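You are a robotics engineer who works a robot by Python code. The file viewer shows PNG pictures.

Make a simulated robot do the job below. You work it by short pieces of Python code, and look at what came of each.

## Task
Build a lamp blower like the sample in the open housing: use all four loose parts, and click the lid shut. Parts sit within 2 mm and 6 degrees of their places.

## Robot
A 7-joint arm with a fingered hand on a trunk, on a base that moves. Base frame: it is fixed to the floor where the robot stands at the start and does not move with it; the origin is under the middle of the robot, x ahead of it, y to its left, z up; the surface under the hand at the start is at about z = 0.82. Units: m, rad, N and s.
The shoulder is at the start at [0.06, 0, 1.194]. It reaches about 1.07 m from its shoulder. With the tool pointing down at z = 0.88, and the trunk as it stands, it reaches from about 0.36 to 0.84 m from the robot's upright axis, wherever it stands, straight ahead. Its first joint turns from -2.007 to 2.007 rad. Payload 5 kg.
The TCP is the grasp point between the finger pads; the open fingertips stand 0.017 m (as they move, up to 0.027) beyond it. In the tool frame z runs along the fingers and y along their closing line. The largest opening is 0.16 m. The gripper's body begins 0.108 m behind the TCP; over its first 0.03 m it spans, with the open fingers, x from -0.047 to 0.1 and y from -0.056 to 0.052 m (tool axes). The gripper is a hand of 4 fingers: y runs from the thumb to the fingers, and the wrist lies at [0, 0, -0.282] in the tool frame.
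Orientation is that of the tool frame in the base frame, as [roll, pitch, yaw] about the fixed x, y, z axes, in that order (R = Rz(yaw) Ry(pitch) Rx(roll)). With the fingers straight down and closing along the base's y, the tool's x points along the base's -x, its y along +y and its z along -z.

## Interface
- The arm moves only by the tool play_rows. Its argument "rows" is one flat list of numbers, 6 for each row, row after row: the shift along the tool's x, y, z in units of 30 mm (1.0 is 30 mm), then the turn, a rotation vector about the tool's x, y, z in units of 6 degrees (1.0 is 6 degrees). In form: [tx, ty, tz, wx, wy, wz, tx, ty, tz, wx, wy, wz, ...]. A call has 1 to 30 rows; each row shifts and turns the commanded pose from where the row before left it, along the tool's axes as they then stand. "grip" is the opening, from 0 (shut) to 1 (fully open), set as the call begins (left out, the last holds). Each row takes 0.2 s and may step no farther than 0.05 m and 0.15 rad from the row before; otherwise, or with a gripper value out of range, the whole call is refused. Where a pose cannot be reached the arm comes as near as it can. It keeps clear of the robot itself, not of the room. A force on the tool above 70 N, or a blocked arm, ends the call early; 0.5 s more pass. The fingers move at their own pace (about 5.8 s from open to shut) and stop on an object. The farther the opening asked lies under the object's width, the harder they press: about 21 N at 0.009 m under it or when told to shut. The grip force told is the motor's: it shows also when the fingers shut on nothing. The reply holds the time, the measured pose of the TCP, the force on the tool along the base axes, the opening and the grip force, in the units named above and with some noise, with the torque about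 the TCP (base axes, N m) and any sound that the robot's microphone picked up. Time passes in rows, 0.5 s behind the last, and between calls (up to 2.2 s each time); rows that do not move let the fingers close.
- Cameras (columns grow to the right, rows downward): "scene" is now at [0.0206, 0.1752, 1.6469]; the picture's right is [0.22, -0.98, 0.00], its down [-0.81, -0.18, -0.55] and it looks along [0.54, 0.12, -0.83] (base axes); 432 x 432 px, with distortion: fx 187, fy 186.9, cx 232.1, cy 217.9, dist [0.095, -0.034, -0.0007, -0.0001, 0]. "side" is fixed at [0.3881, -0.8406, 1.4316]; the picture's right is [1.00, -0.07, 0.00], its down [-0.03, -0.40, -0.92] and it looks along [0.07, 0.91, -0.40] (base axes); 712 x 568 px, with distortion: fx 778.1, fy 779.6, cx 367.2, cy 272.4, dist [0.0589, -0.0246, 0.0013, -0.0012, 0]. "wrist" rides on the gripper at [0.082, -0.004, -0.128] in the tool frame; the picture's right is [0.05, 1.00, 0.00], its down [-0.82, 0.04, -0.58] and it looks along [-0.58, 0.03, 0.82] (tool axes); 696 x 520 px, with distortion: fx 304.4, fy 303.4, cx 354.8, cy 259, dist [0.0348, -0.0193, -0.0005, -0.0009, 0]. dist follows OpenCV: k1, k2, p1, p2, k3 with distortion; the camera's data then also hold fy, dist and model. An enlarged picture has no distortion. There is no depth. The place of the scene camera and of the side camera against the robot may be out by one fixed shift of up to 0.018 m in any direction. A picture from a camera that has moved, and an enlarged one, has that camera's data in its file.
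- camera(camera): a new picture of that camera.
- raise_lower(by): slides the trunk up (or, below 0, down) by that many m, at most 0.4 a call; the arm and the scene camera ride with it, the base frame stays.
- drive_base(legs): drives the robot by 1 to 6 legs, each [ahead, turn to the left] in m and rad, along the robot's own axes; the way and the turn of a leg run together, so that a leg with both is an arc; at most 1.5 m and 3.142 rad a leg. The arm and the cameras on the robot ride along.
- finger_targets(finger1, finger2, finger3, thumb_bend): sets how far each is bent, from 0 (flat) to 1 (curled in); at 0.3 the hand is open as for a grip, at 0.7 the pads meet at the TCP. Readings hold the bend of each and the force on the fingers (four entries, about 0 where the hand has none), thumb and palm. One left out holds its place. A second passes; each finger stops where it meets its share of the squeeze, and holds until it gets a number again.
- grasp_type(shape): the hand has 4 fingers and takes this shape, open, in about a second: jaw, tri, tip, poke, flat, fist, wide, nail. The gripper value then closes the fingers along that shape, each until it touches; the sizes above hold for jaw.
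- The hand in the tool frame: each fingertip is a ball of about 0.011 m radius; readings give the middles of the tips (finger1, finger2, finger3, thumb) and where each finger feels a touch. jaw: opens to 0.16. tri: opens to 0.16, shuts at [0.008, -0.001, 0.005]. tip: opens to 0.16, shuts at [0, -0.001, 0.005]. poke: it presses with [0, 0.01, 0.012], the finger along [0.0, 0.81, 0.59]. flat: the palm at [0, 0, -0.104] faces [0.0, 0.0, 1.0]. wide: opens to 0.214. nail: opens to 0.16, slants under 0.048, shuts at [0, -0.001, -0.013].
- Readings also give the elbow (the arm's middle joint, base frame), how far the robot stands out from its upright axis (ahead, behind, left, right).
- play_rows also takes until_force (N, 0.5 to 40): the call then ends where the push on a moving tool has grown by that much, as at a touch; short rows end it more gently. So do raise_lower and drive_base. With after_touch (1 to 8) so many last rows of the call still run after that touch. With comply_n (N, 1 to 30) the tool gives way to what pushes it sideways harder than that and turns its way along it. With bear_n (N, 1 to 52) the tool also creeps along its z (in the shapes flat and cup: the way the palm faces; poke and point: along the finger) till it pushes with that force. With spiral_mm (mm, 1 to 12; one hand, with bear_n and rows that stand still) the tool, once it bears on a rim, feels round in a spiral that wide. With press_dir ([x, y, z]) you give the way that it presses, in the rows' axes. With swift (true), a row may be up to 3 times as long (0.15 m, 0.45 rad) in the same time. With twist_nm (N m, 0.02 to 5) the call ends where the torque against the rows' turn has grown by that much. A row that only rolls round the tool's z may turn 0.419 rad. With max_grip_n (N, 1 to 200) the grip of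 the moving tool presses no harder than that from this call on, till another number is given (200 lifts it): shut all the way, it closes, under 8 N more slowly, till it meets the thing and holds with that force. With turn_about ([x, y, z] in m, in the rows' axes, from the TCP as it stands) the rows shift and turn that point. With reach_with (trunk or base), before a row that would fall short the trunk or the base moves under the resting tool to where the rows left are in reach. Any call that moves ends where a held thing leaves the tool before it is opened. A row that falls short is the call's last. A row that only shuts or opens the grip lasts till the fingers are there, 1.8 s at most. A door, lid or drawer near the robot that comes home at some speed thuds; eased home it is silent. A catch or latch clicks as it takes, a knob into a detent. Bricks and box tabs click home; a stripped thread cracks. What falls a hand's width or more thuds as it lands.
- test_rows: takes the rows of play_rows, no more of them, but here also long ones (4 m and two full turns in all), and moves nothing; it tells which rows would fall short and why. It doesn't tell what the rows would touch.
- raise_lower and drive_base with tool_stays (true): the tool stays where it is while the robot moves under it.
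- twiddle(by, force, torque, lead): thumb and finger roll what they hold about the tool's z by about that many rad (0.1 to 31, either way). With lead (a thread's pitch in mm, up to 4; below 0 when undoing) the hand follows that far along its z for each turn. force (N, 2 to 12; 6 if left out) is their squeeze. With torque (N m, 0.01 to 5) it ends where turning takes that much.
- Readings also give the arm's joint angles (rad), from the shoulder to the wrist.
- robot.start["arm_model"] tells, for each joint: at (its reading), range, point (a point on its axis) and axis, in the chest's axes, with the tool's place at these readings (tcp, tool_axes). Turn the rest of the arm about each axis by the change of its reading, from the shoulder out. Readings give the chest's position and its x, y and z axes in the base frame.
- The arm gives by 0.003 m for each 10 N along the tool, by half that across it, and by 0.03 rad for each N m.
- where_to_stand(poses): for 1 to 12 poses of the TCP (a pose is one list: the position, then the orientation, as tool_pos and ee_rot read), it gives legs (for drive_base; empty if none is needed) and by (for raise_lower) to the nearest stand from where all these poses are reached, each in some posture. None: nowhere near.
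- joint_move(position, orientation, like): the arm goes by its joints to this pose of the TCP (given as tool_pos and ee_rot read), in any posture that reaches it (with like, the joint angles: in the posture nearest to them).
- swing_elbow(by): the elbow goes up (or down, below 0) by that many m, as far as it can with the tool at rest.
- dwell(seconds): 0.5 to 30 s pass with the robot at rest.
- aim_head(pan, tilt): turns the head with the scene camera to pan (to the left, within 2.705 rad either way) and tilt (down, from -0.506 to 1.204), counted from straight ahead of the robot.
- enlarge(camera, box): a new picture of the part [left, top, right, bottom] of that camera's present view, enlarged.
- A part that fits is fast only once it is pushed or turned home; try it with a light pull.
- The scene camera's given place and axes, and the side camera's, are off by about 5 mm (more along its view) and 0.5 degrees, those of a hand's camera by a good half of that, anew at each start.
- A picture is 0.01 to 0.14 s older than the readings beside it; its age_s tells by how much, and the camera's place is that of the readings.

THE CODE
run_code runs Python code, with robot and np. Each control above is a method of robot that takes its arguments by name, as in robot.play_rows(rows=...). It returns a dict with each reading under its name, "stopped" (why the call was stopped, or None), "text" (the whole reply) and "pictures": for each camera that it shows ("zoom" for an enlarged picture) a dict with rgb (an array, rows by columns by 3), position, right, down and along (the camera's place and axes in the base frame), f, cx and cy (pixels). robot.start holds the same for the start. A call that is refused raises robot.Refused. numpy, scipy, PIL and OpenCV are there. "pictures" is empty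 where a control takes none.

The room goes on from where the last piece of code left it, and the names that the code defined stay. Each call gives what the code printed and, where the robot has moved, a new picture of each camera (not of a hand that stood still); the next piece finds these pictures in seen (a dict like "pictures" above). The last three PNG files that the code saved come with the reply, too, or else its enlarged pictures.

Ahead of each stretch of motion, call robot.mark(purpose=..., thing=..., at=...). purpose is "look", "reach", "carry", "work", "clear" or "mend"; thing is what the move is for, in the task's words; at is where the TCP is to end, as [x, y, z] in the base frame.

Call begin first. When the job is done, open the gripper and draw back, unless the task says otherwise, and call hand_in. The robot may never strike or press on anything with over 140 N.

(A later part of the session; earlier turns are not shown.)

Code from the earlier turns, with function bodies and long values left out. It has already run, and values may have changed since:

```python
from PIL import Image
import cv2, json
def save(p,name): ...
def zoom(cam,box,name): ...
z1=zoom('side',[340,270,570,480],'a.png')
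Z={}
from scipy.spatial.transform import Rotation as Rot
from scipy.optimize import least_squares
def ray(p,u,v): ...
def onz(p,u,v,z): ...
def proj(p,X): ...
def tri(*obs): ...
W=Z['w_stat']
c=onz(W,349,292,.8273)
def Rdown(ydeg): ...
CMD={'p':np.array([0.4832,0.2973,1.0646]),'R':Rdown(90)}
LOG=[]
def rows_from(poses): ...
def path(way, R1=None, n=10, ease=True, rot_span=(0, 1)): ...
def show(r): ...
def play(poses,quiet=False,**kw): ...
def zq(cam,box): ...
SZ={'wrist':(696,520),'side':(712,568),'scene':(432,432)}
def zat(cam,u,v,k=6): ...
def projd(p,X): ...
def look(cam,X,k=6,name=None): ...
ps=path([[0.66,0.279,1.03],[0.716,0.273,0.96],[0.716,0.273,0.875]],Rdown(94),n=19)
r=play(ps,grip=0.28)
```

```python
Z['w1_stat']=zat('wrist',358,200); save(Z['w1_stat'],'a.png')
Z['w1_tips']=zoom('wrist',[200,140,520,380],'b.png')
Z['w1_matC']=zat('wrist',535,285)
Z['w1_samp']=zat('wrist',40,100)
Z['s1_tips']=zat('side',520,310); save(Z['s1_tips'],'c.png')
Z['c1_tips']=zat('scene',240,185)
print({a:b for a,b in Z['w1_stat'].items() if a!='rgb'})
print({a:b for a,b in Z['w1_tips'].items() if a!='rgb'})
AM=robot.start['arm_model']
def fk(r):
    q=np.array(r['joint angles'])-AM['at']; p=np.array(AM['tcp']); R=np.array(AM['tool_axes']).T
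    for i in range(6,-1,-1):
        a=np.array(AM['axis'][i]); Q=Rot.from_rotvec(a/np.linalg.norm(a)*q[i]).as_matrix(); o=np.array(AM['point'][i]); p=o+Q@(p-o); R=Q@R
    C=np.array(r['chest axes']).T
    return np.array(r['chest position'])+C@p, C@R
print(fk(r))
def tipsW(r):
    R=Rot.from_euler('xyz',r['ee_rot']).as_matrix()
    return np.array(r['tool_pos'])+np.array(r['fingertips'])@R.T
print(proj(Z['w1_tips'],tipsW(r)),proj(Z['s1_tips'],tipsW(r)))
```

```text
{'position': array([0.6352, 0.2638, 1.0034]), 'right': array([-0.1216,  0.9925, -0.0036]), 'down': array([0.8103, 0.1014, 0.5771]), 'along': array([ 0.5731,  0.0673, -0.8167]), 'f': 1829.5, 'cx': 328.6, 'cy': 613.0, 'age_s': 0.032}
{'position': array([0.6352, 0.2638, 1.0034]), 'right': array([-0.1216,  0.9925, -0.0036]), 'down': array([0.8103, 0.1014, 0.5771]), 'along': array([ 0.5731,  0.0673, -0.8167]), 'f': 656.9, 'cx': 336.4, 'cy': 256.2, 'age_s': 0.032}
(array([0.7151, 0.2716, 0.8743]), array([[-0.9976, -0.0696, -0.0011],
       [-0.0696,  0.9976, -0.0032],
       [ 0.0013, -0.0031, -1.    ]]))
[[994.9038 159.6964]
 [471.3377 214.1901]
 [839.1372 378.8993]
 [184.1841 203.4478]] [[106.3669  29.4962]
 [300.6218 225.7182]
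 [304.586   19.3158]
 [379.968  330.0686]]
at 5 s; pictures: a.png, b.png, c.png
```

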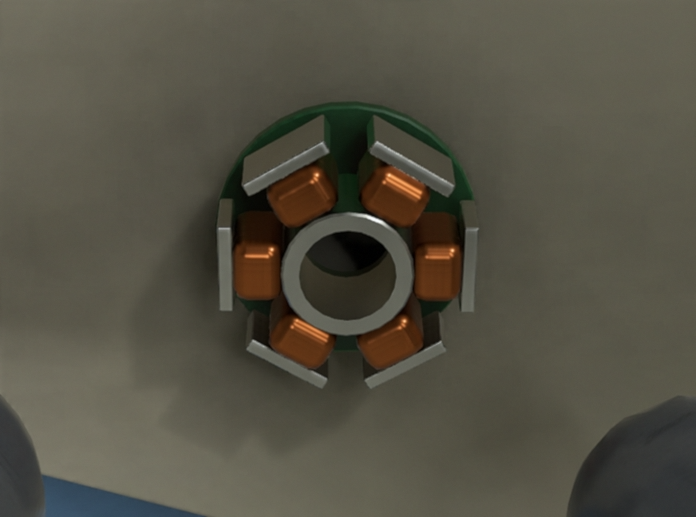

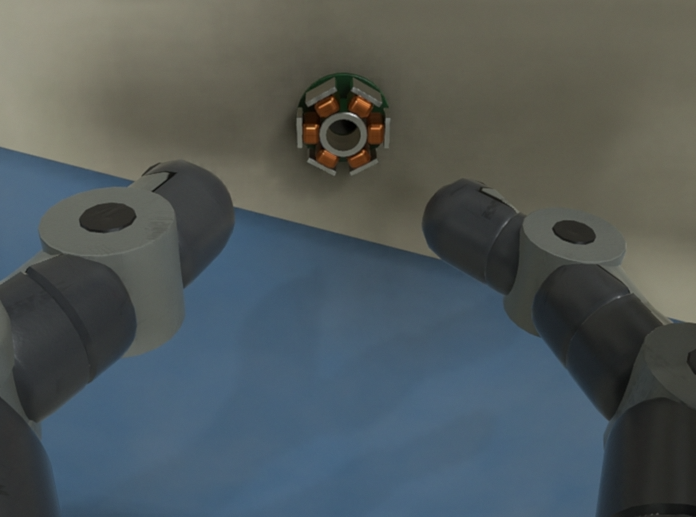

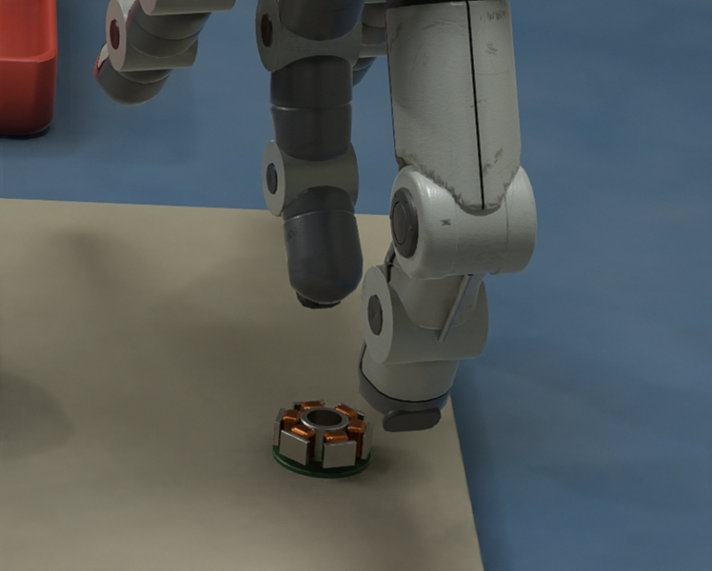

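```python
def mosaic(keys,name,cols=2):
    ims=[np.asarray(Z[k]['rgb']).astype(np.uint8) for k in keys]
    rows=(len(ims)+cols-1)//cols
    M=np.zeros((600*rows,800*cols,3),np.uint8)
    for i,im in enumerate(ims):
        y,x=600*(i//cols),800*(i%cols); M[y:y+im.shape[0],x:x+im.shape[1]]=im
    Image.fromarray(M).save(name)
from scipy import ndimage as ni
def edge_pts(p,pts,normals,w=6,chan=None,sign=0):
    im=np.asarray(p['rgb']).astype(float)
    im=ni.gaussian_filter(im,(0.8,0.8,0)); out=[]; st=[]
    s=np.arange(-w,w+.01,0.25)
    for q,n in zip(pts,normals):
        xy=q[None]+s[:,None]*n[None]
        v=np.stack([ni.map_coordinates(im[...,c],[xy[:,1],xy[:,0]],order=3 if False else 1,mode='nearest') for c in range(3)],1)
        g=ni.gaussian_filter1d(v,3,axis=0,order=1)*4
        if chan is not None: m=g@np.array(chan); m=np.abs(m) if sign==0 else m*sign
        elif sign: m=g.mean(1)*sign
        else: m=np.linalg.norm(g,axis=1)
        i=np.argmax(m); out.append(xy[i]); st.append(m[i])
    return np.array(out),np.array(st)
def fit_line(p,a,b,w=5,**kw):
    a,b=np.array(a,float),np.array(b,float); t=(b-a)/np.linalg.norm(b-a); n=np.array([-t[1],t[0]])
    pts=a+(b-a)*np.linspace(0.1,0.9,30)[:,None]; E,s=edge_pts(p,pts,[n]*30,w,**kw)
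    l=cv2.fitLine(E.astype(np.float32),cv2.DIST_HUBER,0,0.01,0.01).ravel(); return l[2:],l[:2]
def corner(p,c,a,b,w=5,**kw):
    o1,d1=fit_line(p,c,a,w,**kw);o2,d2=fit_line(p,c,b,w,**kw)
    t=np.linalg.solve(np.stack([d1,-d2],1),o2-o1); return o1+d1*t[0]
mosaic(['w0_matA','w0_matB','w0_matC','w0_matD'],'a.png')
mosaic(['w1_matC','w1_samp','s_matA','c1_tips'],'b.png')
Z['w1_f2']=zat('wrist',420,245);Z['w1_th']=zat('wrist',280,240)
mosaic(['w1_th','w1_f2'],'c.png')
```

```text
at 5 s; pictures: a.png, b.png, c.png
```

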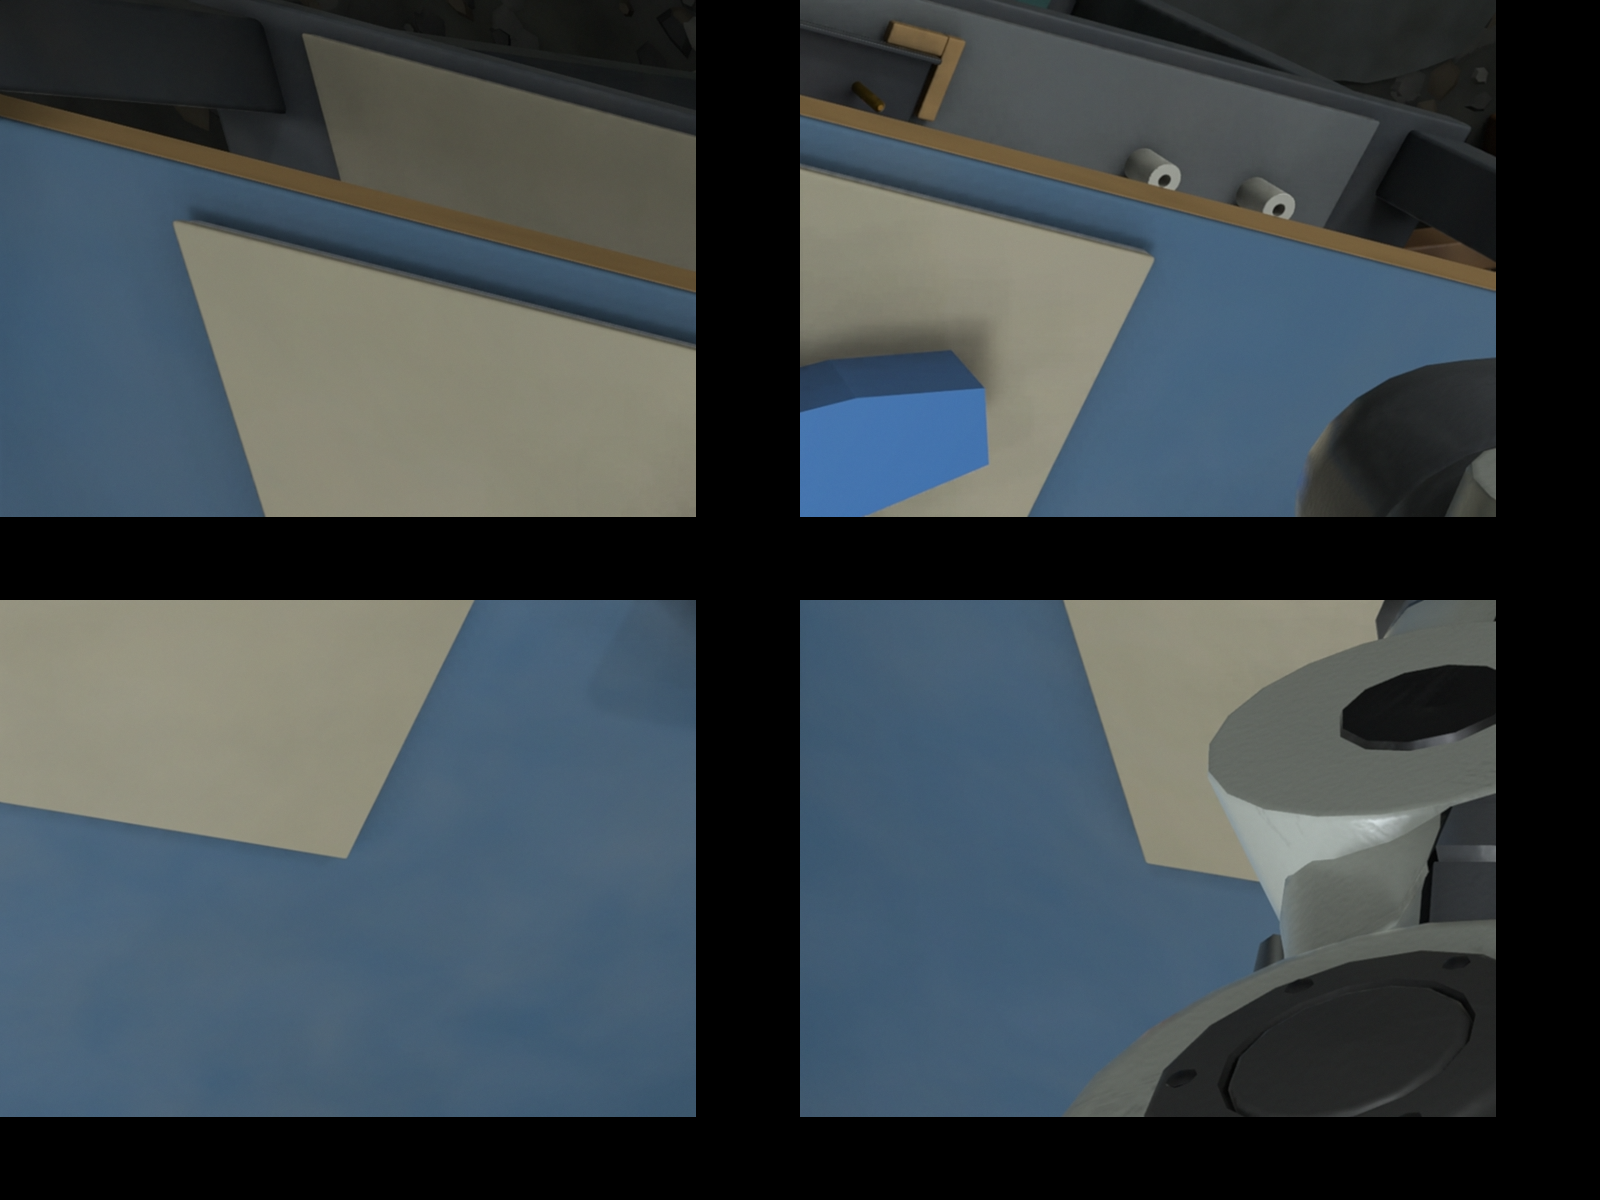

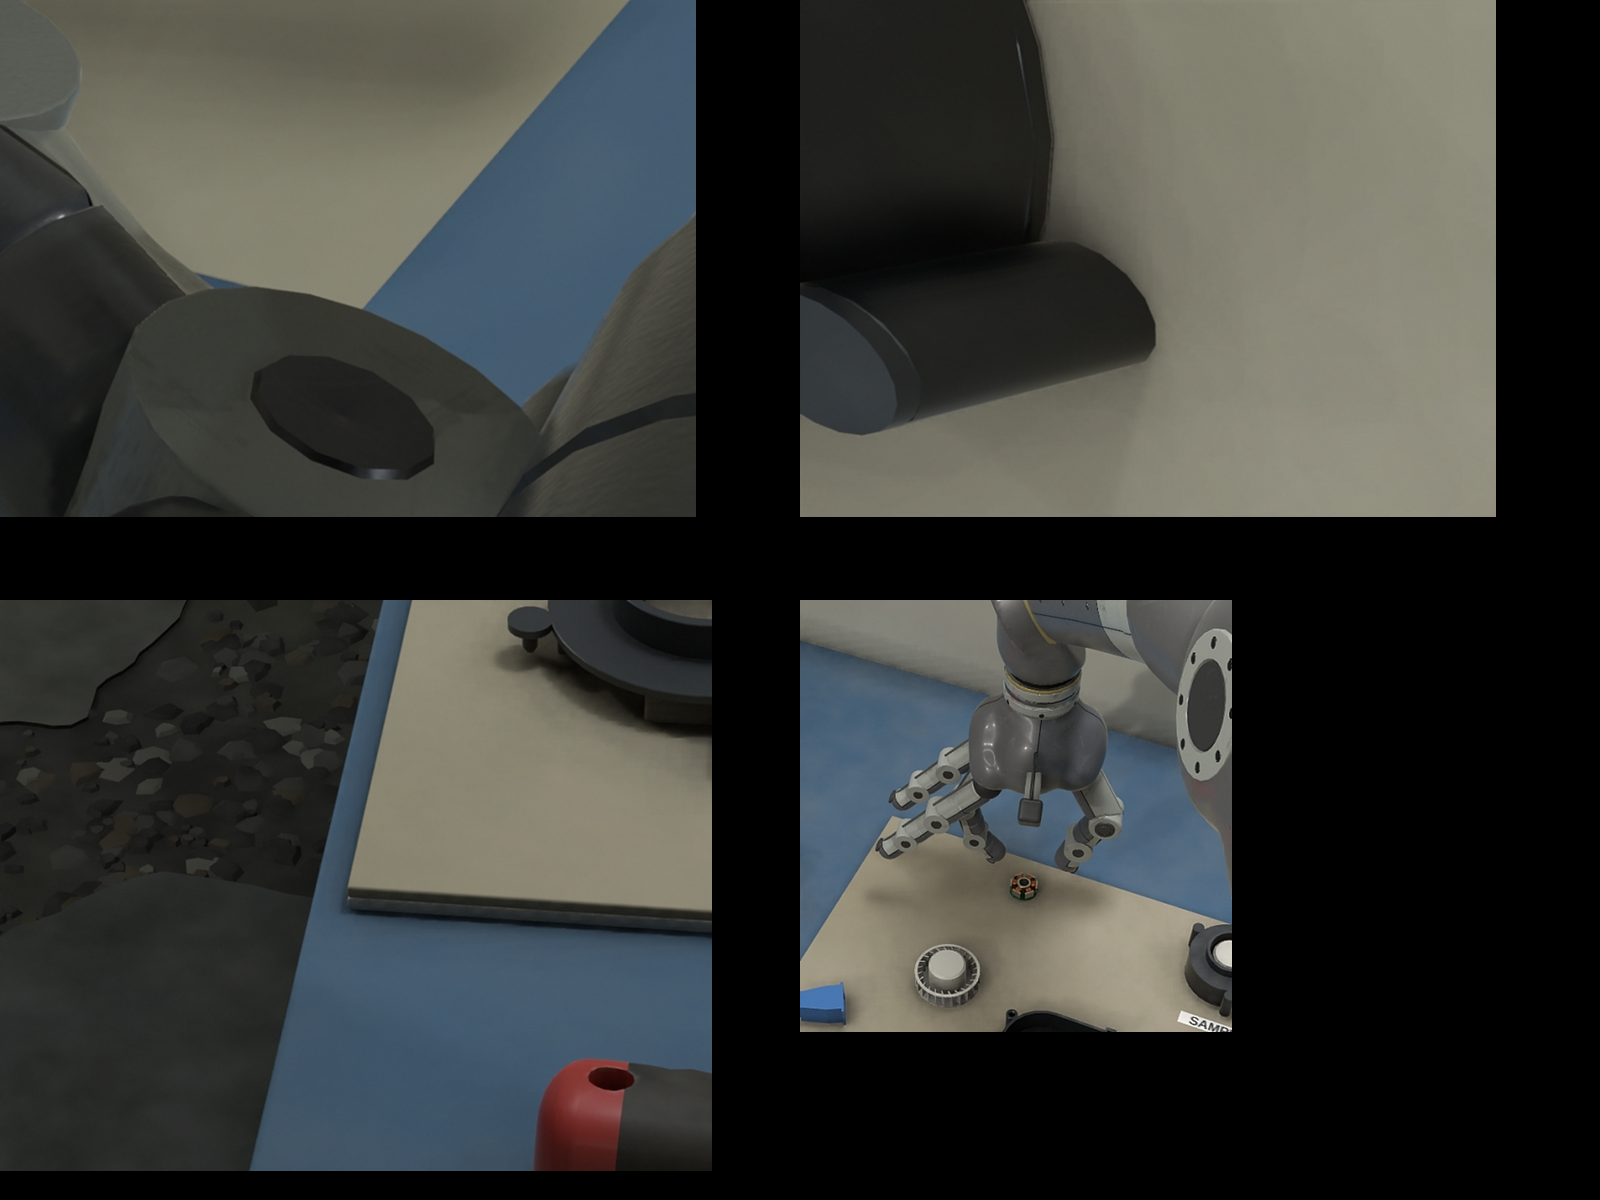

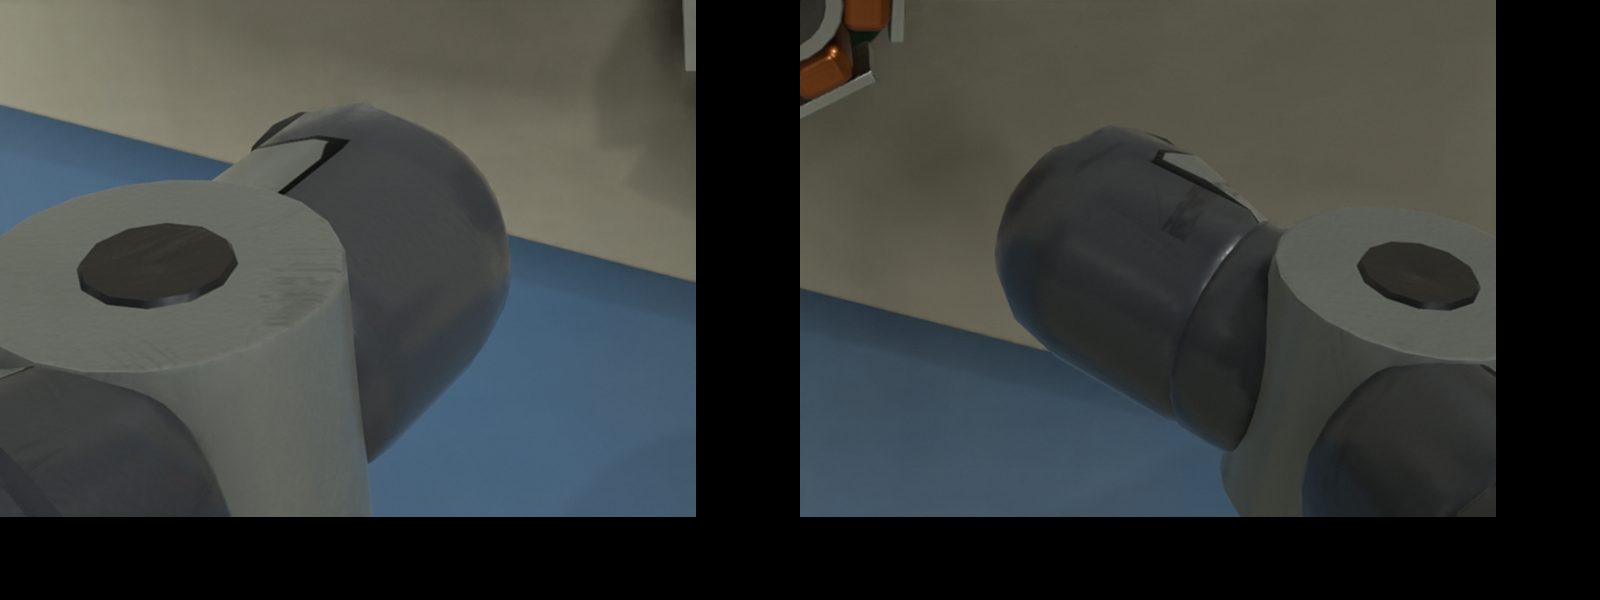

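```python
OBS=[]  # (image key, point, u, v, sigma px)
def ob(k,n,u,v,s=1.2): OBS.append((k,n,float(u),float(v),s))
for n,a,b in [('post',(351,249),(365,301)),('boss1',(118,237),(322,91)),('boss2',(479,128),(523,444))]:
    ob('s_house',n,*a);ob('w_house',n,*b)
ob('s_stat','stat',364,262,2);ob('w_stat','stat',349.5,292,2);ob('w1_stat','stat',347.5,273.5)
for n,a,b in [('nzF1',(158,183),(218,218)),('nzF2',(285,161),(242,407)),('nzT1',(121,110),(492,199)),('nzT2',(184,100),(497,298)),('nzB1',(158,270),(188,170))]:
    ob('s_noz',n,*a,1.5);ob('w_noz',n,*b,1.5)
for n,a,b in [('lidE1',(114,252),(275,68)),('lidE2',(522,110),(571,440)),('lidC1',(394,428),(102,271)),('lidC2',(603,439),(139,421))]:
    ob('s_lid',n,*a,1.5);ob('w_lid',n,*b)
ob('w0_matA','matA',174.5,222);ob('w0_matB','matB',354,258.5);ob('w0_matC','matC',346.5,258);ob('w0_matD','matD',347,262.5)
ob('s_matA','matA',349,288);ob('s_matB','matB',353,285);ob('s_matC','matC',355.5,289);ob('s_matD','matD',360.5,294)
ob('w1_matC','matC',361,311.5,2)
FIX={}
T=tipsW(LOG[-1]); FIX['f2_1']=T[1];FIX['th_1']=T[3];FIX['f1_1']=T[0]
ob('w1_f2','f2_1',329,256,7);ob('w1_th','th_1',351,259,7)
ob('s1_tips','f2_1',325.5,266,3);ob('s1_tips','th_1',405,372,5)
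T=tipsW(robot.start); FIX['f1_0']=T[0];FIX['th_0']=T[3];FIX['f2_0']=T[1];FIX['f3_0']=T[2]
ob('s_tip','f1_0',144,160,4);ob('s_tip','th_0',358,437,6)
ZG={'mat':['matA','matB','matC','matD','nzB1'],'rim':['boss1','boss2'],'nz':['nzF1','nzF2','nzT1','nzT2'],'lid':['lidE1','lidE2','lidC1','lidC2']}
CAL={'w':np.zeros(6),'s':np.zeros(6),'c':np.zeros(6)};PE={}
def pkey(p): return tuple(np.round(np.r_[p['position'],p['right']],4))
def camtype(p):
    if abs(p['position'][1]+0.8406)<1e-3: return 's'
    return 'c' if p['position'][2]>1.45 else 'w'
def corr(p,cal=None,pe=None):
    cal=CAL if cal is None else cal; pe=PE if pe is None else pe
    e=cal[camtype(p)]; R=np.stack([p['right'],p['down'],p['along']],1); U,_,Vt=np.linalg.svd(R); R=U@Vt
    o=p['position']+R@e[:3]; R=R@Rot.from_rotvec(e[3:]).as_matrix()
    if pkey(p) in pe:
        d=pe[pkey(p)]; o=o+d[:3]; R=Rot.from_rotvec(d[3:]).as_matrix()@R
    q=dict(p); q.update(position=o,right=R[:,0],down=R[:,1],along=R[:,2]); return q
PT={}; EXTRA=[]
def bundle(verbose=True):
    names=sorted({o[1] for o in OBS}-set(FIX)); poses=sorted({pkey(Z[o[0]]) for o in OBS if camtype(Z[o[0]])=='w'})
    for n in names:
        if n not in PT: PT[n]=tri(*[(corr(Z[o[0]]),o[2],o[3]) for o in OBS if o[1]==n])[0]
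    def unpack(x):
        cal={'w':x[:6],'s':x[6:12],'c':x[12:18]}; i=18
        pe={k:x[i+6*j:i+6*j+6] for j,k in enumerate(poses)}; i+=6*len(poses)
        pt={n:x[i+3*j:i+3*j+3] for j,n in enumerate(names)}; pt.update(FIX); return cal,pe,pt
    def res(x):
        cal,pe,pt=unpack(x); C={k:corr(Z[k],cal,pe) for k in {o[0] for o in OBS}}; out=[]
        for k,n,u,v,s in OBS: out+=list((proj(C[k],pt[n])-[u,v])/s)
        out+=list(cal['w']/[.003,.003,.004,.005,.005,.005])+list(cal['s']/[.012,.012,.014,.009,.009,.009])+list(cal['c']/[.012,.012,.014,.009,.009,.009])
        for k in poses: out+=list(pe[k]/[.0003,.0003,.0003,.0005,.0005,.0005])
        for g in ZG.values():
            z=np.array([pt[n][2] for n in g if n in pt]); out+=list((z-z.mean())/0.0001)
        for f in EXTRA: out+=list(np.atleast_1d(f(pt)))
        return np.array(out)
    x0=np.concatenate([CAL['w'],CAL['s'],CAL['c']]+[PE.get(k,np.zeros(6)) for k in poses]+[PT[n] for n in names])
    s=least_squares(res,x0,x_scale=0.001,loss='soft_l1',f_scale=2)
    cal,pe,pt=unpack(s.x); CAL.update(cal);PE.update(pe);PT.update(pt)
    sd=np.sqrt(np.diag(np.linalg.inv(s.jac.T@s.jac))); c2,_,p2=unpack(sd)
    for k in 'wsc': print(k,CAL[k]*1000,'sd',np.round(c2[k]*1000,1))
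    rr=s.fun[:2*len(OBS)].reshape(-1,2); print('rms',np.sqrt((rr**2).mean()))
    for o,e in zip(OBS,rr):
        if np.abs(e).max()>1.5: print('  big',o[:2],e*o[4])
    if verbose:
        for n in names: print(n,PT[n],np.round(p2[n]*1000,1))
        for k in poses: print('pose',np.round(PE[k]*1000,2))
bundle()
```

```text
w [ 0.6903 -2.5089  1.0959 -2.2956  2.0055  3.8271] sd [0.6 0.6 0.8 1.6 1.6 2.3]
s [ -0.7223 -10.5729  -1.8178  -0.1941  -4.5539  -0.0358] sd [3.1 1.5 2.8 1.1 2.5 1.3]
c [-0. -0. -0. -0. -0. -0.] sd [12. 12. 14.  9.  9.  9.]
rms 0.4122499529011194
boss1 [0.4836 0.2198 0.8497] [0.5 0.7 0.7]
boss2 [0.5517 0.2548 0.8497] [0.5 0.6 0.7]
lidC1 [0.4936 0.0142 0.8357] [0.8 1.  0.7]
lidC2 [0.5239 0.0088 0.8358] [0.8 1.  0.7]
lidE1 [0.4554 0.0626 0.8358] [0.7 1.  0.7]
lidE2 [0.5235 0.098  0.8358] [0.6 0.8 0.7]
matA [ 0.411  -0.0192  0.8254] [0.8 1.2 0.7]
matB [0.4989 0.4706 0.8254] [0.7 1.  0.7]
matC [0.7733 0.4214 0.8254] [0.8 0.9 0.7]
matD [ 0.6851 -0.0687  0.8254] [1.  1.  0.7]
nzB1 [0.5239 0.3964 0.8254] [0.6 0.8 0.7]
nzF1 [0.5235 0.3961 0.8473] [0.6 0.8 0.7]
nzF2 [0.553  0.4058 0.8473] [0.6 0.8 0.7]
nzT1 [0.5188 0.4354 0.8473] [0.7 0.9 0.7]
nzT2 [0.5338 0.4402 0.8473] [0.7 0.9 0.7]
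post [0.525  0.2233 0.8436] [0.5 0.7 0.7]
stat [0.7086 0.2753 0.8369] [0.5 0.5 0.8]
pose [ 0.27 -0.05  0.09 -0.04 -0.13  0.  ]
pose [-0.29  0.04 -0.11  0.07  0.11 -0.02]
at 5 s; pictures: none, as the robot has not moved
```

```python
def toolpose(r): return np.array(r['tool_pos']),Rot.from_euler('xyz',r['ee_rot']).as_matrix()
def on_toolx(p,u,v,x,r):
    o,d=ray(corr(p),u,v); t,R=toolpose(r); o=R.T@(o-t); d=R.T@d; return (o+d*(x-o[0])/d[0])*1000
def totool(X,r):
    t,R=toolpose(r); return (R.T@(X-t))*1000
r=LOG[-1]
S=corr(Z['s1_tips'])
for n,k,a,b in [('f2 dip','w1_f2',(619,274),(272,178)),('th ip','w1_th',(157,262),(374,315)),('th mcp','w1_tips',(-114,330),(402,222))]:
    X,e=tri((corr(Z[k]),*a),(S,*b)); print(n,totool(X,r),e)
print('th nail',on_toolx(Z['w1_th'],304,112,0.008,r),on_toolx(Z['w1_th'],252,148,0.008,r),on_toolx(Z['w1_th'],275,122,0.008,r))
X,e=tri((corr(Z['w1_th']),300,113),(S,385,427));print(totool(X,r),e)
X,e=tri((corr(Z['w1_th']),256,143),(S,385,413));print(totool(X,r),e)
print('f nail',on_toolx(Z['w1_f2'],345,132,0.007,r),on_toolx(Z['w1_f2'],375,146,0.007,r))
X,e=tri((corr(Z['w1_f2']),348,132),(S,302,306));print(totool(X,r),e)
im=np.asarray(Z['c1_tips']['rgb'])[200:310,150:330]
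Image.fromarray(im.astype(np.uint8)).resize((1080,660),Image.LANCZOS).save('a.png')
z=zat('scene',241,192,12);Image.fromarray(np.asarray(z['rgb']).astype(np.uint8)).resize((864,864),Image.LANCZOS).save('b.png')
z=zat('side',522,318,12);save(z,'c.png')
W=corr(Z['w1_stat'])
print('across poles',np.linalg.norm(onz(W,218,265,.836)-onz(W,477,265,.836)),'bore',np.linalg.norm(onz(W,299,274,.8369)-onz(W,396,274,.8369)))
S=corr(Z['s_stat'])
X,e=tri((S,264,318),(W,244,170));print(X,e)
H=corr(Z['w_house']);SH=corr(Z['s_house'])
print('tongue',tri((H,184,313),(SH,389,319)))
```

```text
f2 dip [ 10.35    50.4391 -12.4974] [np.float64(0.01), np.float64(0.01)]
th ip [ 12.7371 -43.5071 -17.2123] [np.float64(0.18), np.float64(0.18)]
th mcp [ 15.4764 -64.7037 -54.1025] [np.float64(0.31), np.float64(0.31)]
th nail [  8.     -40.5858  14.4626] [  8.     -43.4211   7.7864] [  8.     -42.5934  12.4499]
[  6.5239 -41.6275  16.9779] [np.float64(0.03), np.float64(0.03)]
[  7.2233 -43.9627  11.2584] [np.float64(0.58), np.float64(0.58)]
f nail [ 7.     35.1663 14.0111] [ 7.     37.3627 11.7228]
[ 3.3661 37.3104 20.9462] [np.float64(0.08), np.float64(0.08)]
across poles 0.025230831688402115 bore 0.009426832050043125
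[0.6956 0.2645 0.8359] [np.float64(3.87), np.float64(3.87)]
tongue (array([0.5272, 0.1885, 0.8493]), [np.float64(0.2), np.float64(0.2)])
at 5 s; pictures: a.png, b.png, c.png
```

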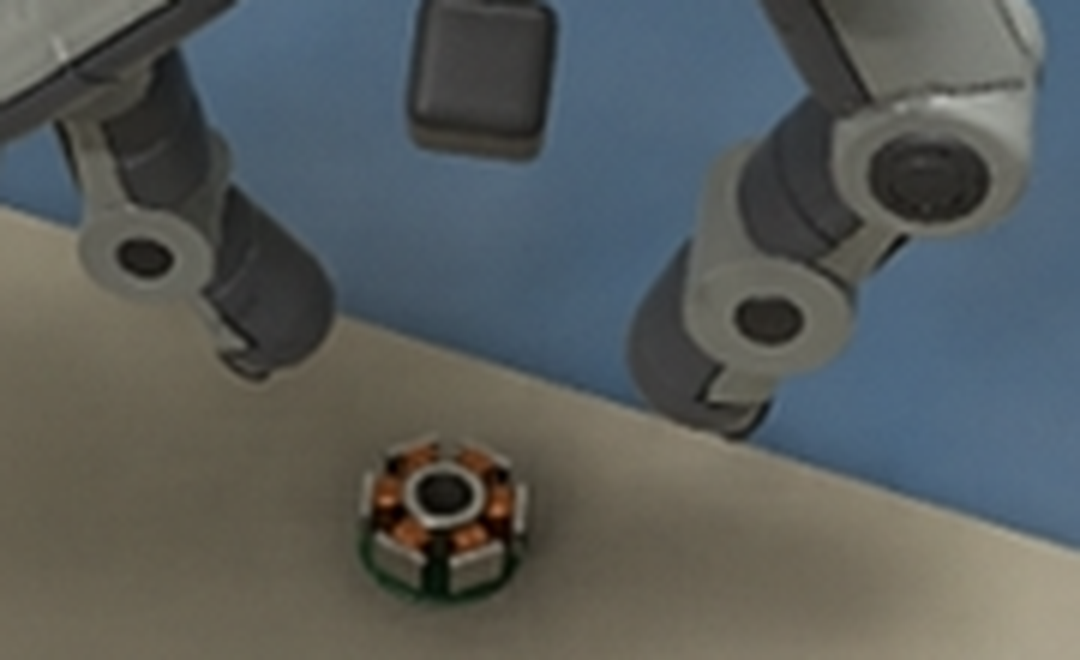

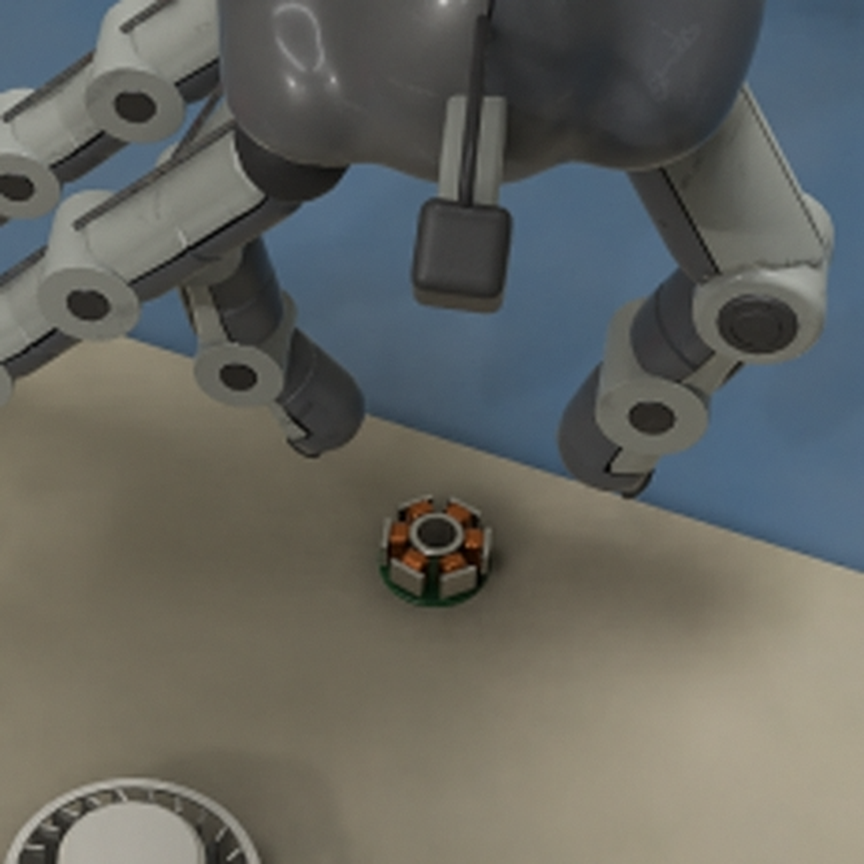

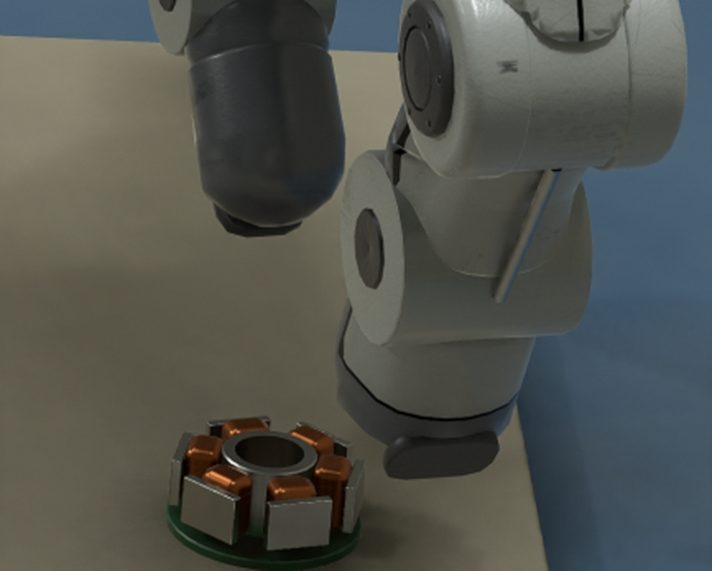

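```python
def off(r=None):
    r=LOG[-1] if r is None else r
    return CMD['p']-np.array(r['tool_pos'])
def Rt(ydeg,tilt=0): return Rdown(ydeg)@Rot.from_rotvec([np.radians(tilt),0,0]).as_matrix()
R1=Rt(94,-2)
tgt=np.array([0.7086,0.2753,0.8352])-R1@[0,0,0.010]
o=off(); print(tgt,o)
robot.mark(purpose='reach',thing='stator',at=list(map(float,tgt)))
ps=path([tgt+o+[0,0,0.018],tgt+o],R1,n=9)
r=play(ps,grip=0.21,until_force=4)
Z['w2_stat']=zat('wrist',350,240,4); save(Z['w2_stat'],'a.png')
Z['s2']=zat('side',516,332,10); save(Z['s2'],'b.png')
print(proj(corr(Z['w2_stat']),PT['stat']),proj(corr(Z['w2_stat']),tipsW(r)))
```

```text
[0.7086 0.275  0.8452] [0.0006 0.0005 0.0002]
stopped None
t 7.0
tool_pos [0.7098, 0.2753, 0.8453]
ee_rot [3.11, 0.003, -3.072]
contact_force [1.1, -0.9, 1.2]
ft_torque [-0.05, -0.03, 0.02]
finger_gap 0.0351
finger_force 0.0
bend [0.02, 0.62, 0.02, 0.61]
finger forces [0.0, 0.1, 0.0, 0.1, 1.3, 0.1]
fingertips [[0.0298, 0.1235, -0.0133], [0.0, 0.027, 0.0061], [-0.0305, 0.1227, -0.0129], [0.0003, -0.029, 0.0041]]
joint angles [-0.272, 1.119, 0.222, 1.108, -0.504, 1.082, -1.435]
touch [None, None, None, [0.001, -0.0328, 0.0182]]
joints allow a turn about the tool's z of [5.236, -1.745]
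cmd [0.7092 0.2755 0.8454]
[349.066 244.952] [[1528.8022  166.4924]
 [ 556.6267  270.5191]
 [1250.4309  566.0085]
 [ 122.3739  259.4438]]
at 7 s; pictures: scene, wrist, side, a.png, b.png
```

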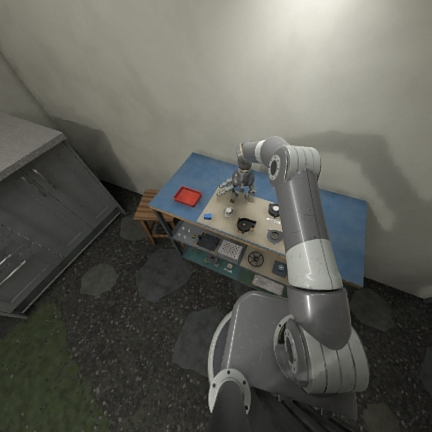

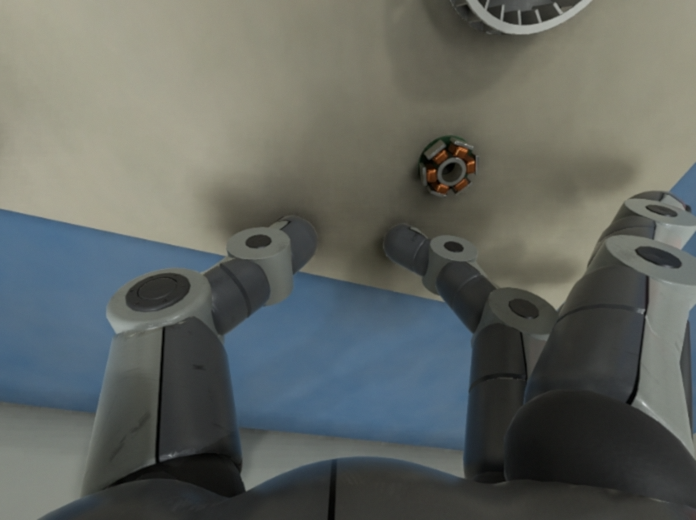

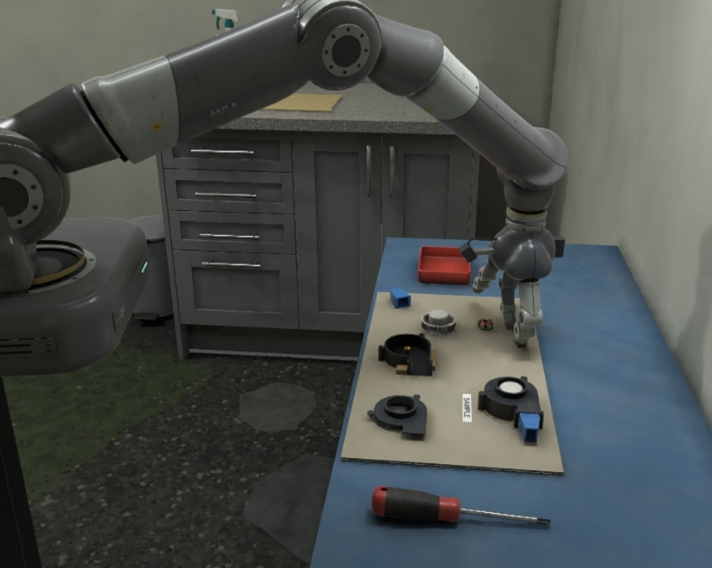

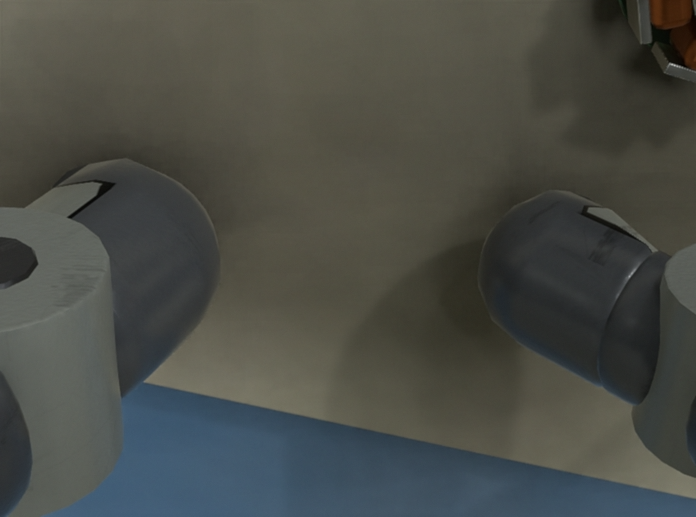

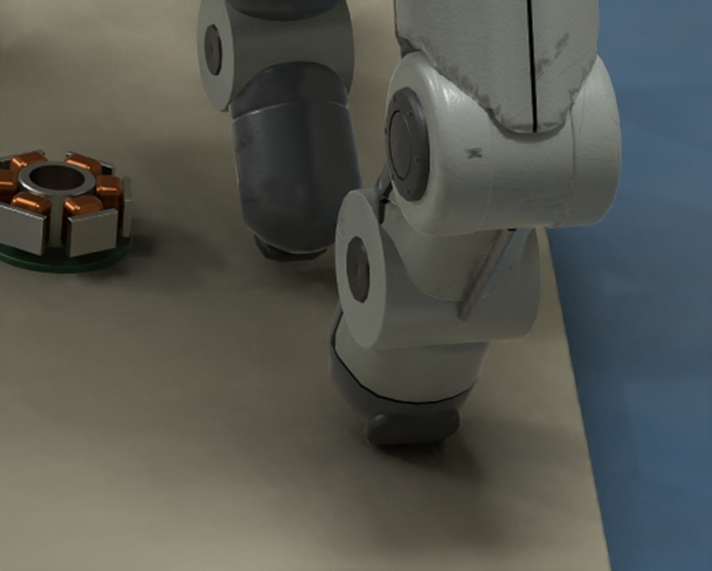

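```python
print(LOG[-1]['text'])
Z['w2_stat']=zat('wrist',449,168); save(Z['w2_stat'],'a.png')
Z['s2_stat']=zat('side',485,324,10); save(Z['s2_stat'],'b.png')
Z['w2_imp']=zat('wrist',520,30,4)
z=zoom('side',[340,270,570,480],'c.png')
d=np.abs(np.asarray(z['rgb']).astype(float)-np.asarray(z1['rgb'])).mean(2)
Image.fromarray(np.clip(d*4,0,255).astype(np.uint8)).save('c.png')
```

```text
t: 7.0
tool_pos: [0.7098, 0.2753, 0.8453]
ee_rot: [3.11, 0.003, -3.072]
contact_force: [1.1, -0.9, 1.2]
ft_torque: [-0.05, -0.03, 0.02]
finger_gap: 0.0351
finger_force: 0.0
shape: tip
bend: [0.02, 0.62, 0.02, 0.61]
finger forces: [0.0, 0.1, 0.0, 0.1, 1.3, 0.1]
fingertips: [[0.0298, 0.1235, -0.0133], [0.0, 0.027, 0.0061], [-0.0305, 0.1227, -0.0129], [0.0003, -0.029, 0.0041]]
touch: [-, -, -, [0.001, -0.0328, 0.0182]]
joint angles: [-0.272, 1.119, 0.222, 1.108, -0.504, 1.082, -1.435]
elbow: [0.4087, 0.1055, 1.3292]
joints allow a turn about the tool's z of: [5.236, -1.745]
trunk travel left (down, up): [-0.803, 0.187]
robot x, y, heading: [0.0041, -0.0032, -0.003]
stands out: [0.769, 0.302, 0.416, 0.345]
chest position: [-0.0006, 0.0001, 1.1936]
chest axes: [[1.0, 0.0, -0.0002], [0.0, 1.0, -0.0003], [0.0002, 0.0003, 1.0]]
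head pan, tilt: [0.223, 0.984]
at 7 s; pictures: a.png, b.png, c.png
```

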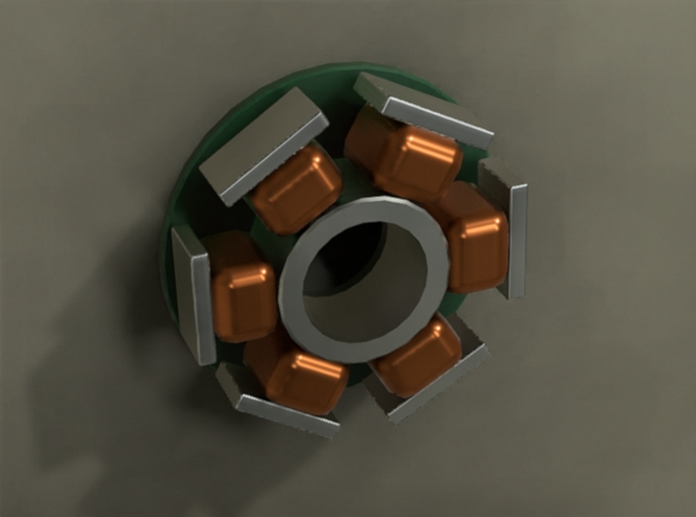

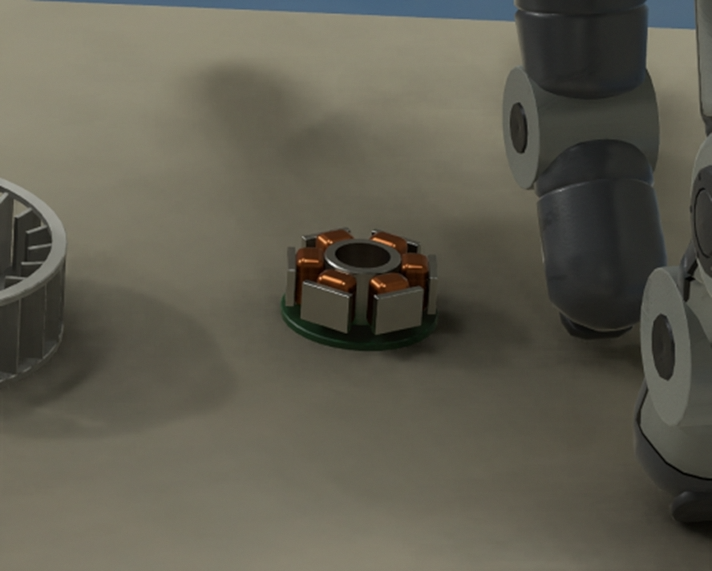

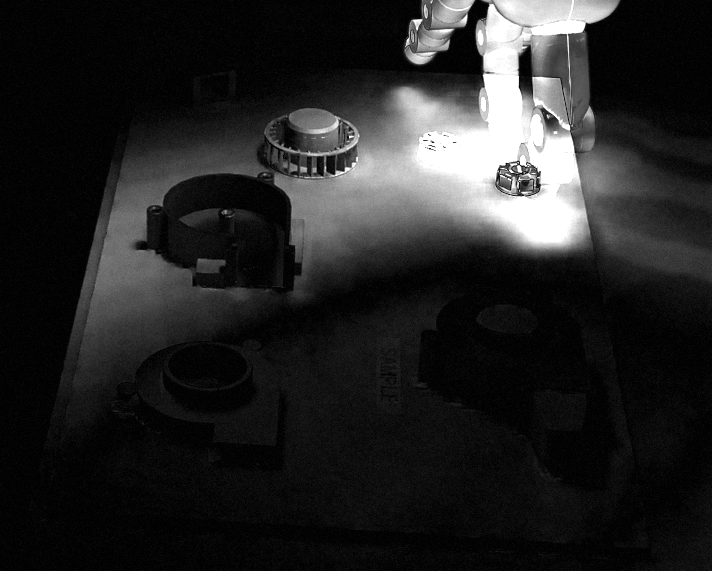

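```python
ob('w2_stat','stat2',364,279);ob('s2_stat','stat2',362,255,2)
ZG['stat']=['stat','stat2']
EXTRA.append(lambda pt:(pt['matC'][2]-0.8261)/0.0003)
bundle(False); print(PT['stat2'],PT['post'],PT['boss1'])
W=corr(Z['w2_stat'])
for a,b in [((222,196),(322,113)),((389,97),(494,135)),((526,185),(523,297)),((192,254),(200,364)),((394,424),(490,351)),((237,408),(334,438))]:
    A=onz(W,*a,.8365);B=onz(W,*b,.8365);m=B-A
    print((np.degrees(np.arctan2(m[1],m[0]))+90)%60+60)
```

```text
w [ 0.6762 -2.5724  0.8273 -2.6903  1.6505  3.6629] sd [0.6 0.6 0.8 1.5 1.6 2.3]
s [ -0.685  -11.008   -1.3691  -0.2775  -4.5954   0.0231] sd [3.1 1.4 2.6 1.1 2.5 1.3]
c [-0. -0. -0. -0.  0.  0.] sd [12. 12. 14.  9.  9.  9.]
rms 0.4130854961922703
[0.6692 0.3173 0.8374] [0.5249 0.2231 0.8441] [0.4835 0.2197 0.8502]
109.18849753248188
108.43697467305526
108.70147783809628
108.24879036432395
109.98793666685955
108.73629599713888
at 7 s; pictures: none, as the robot has not moved
```

```python
R1=Rt(108.8,-2)
tgt=np.array([0.6692,0.3173,0.8357])-R1@[0,0,0.010]
o=np.array([0,0.0003,0.0001])
robot.mark(purpose='mend',thing='stator',at=list(map(float,tgt)))
ps=path([CMD['p']+[0,0,0.04],tgt+o+[0,0,0.045],tgt+o+[0,0,0.016]],R1,n=10)
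r=play(ps,grip=0.25)
Z['w3_stat']=zat('wrist',350,232,4); save(Z['w3_stat'],'a.png')
Z['s3']=look('side',PT['stat2']+[0,0,.01],10,'b.png')
print(proj(corr(Z['w3_stat']),PT['stat2']),proj(corr(Z['w3_stat']),tipsW(r)),proj(corr(Z['s3']),tipsW(r)))
```

```text
stopped None
t 9.5
tool_pos [0.6692, 0.3156, 0.8613]
ee_rot [3.105, 0.002, -2.815]
contact_force [1.1, 0.5, 0.2]
ft_torque [-0.03, -0.04, 0.02]
finger_gap 0.0422
finger_force 0.0
bend [0.02, 0.6, 0.02, 0.6]
finger forces [0.1, 0.0, 0.1, 0.0, 0.0, 0.0]
fingertips [[0.0298, 0.1235, -0.0133], [0.0003, 0.0309, 0.0063], [-0.0305, 0.1227, -0.0129], [0.0012, -0.0324, 0.0039]]
joint angles [-0.305, 1.054, 0.279, 1.208, -0.548, 1.063, -1.576]
joints allow a turn about the tool's z of [5.585, -1.571]
cmd [0.6693 0.3173 0.8618]
[344.0735 226.4986] [[1518.1944  196.2645]
 [ 574.436   297.2662]
 [1239.9392  597.6162]
 [  80.1547  279.683 ]] [[ -86.9539  -61.1635]
 [ 306.7923  231.0107]
 [ 208.3369 -110.1799]
 [ 495.4572  386.0414]]
at 9 s; pictures: scene, wrist, side, a.png, b.png
```

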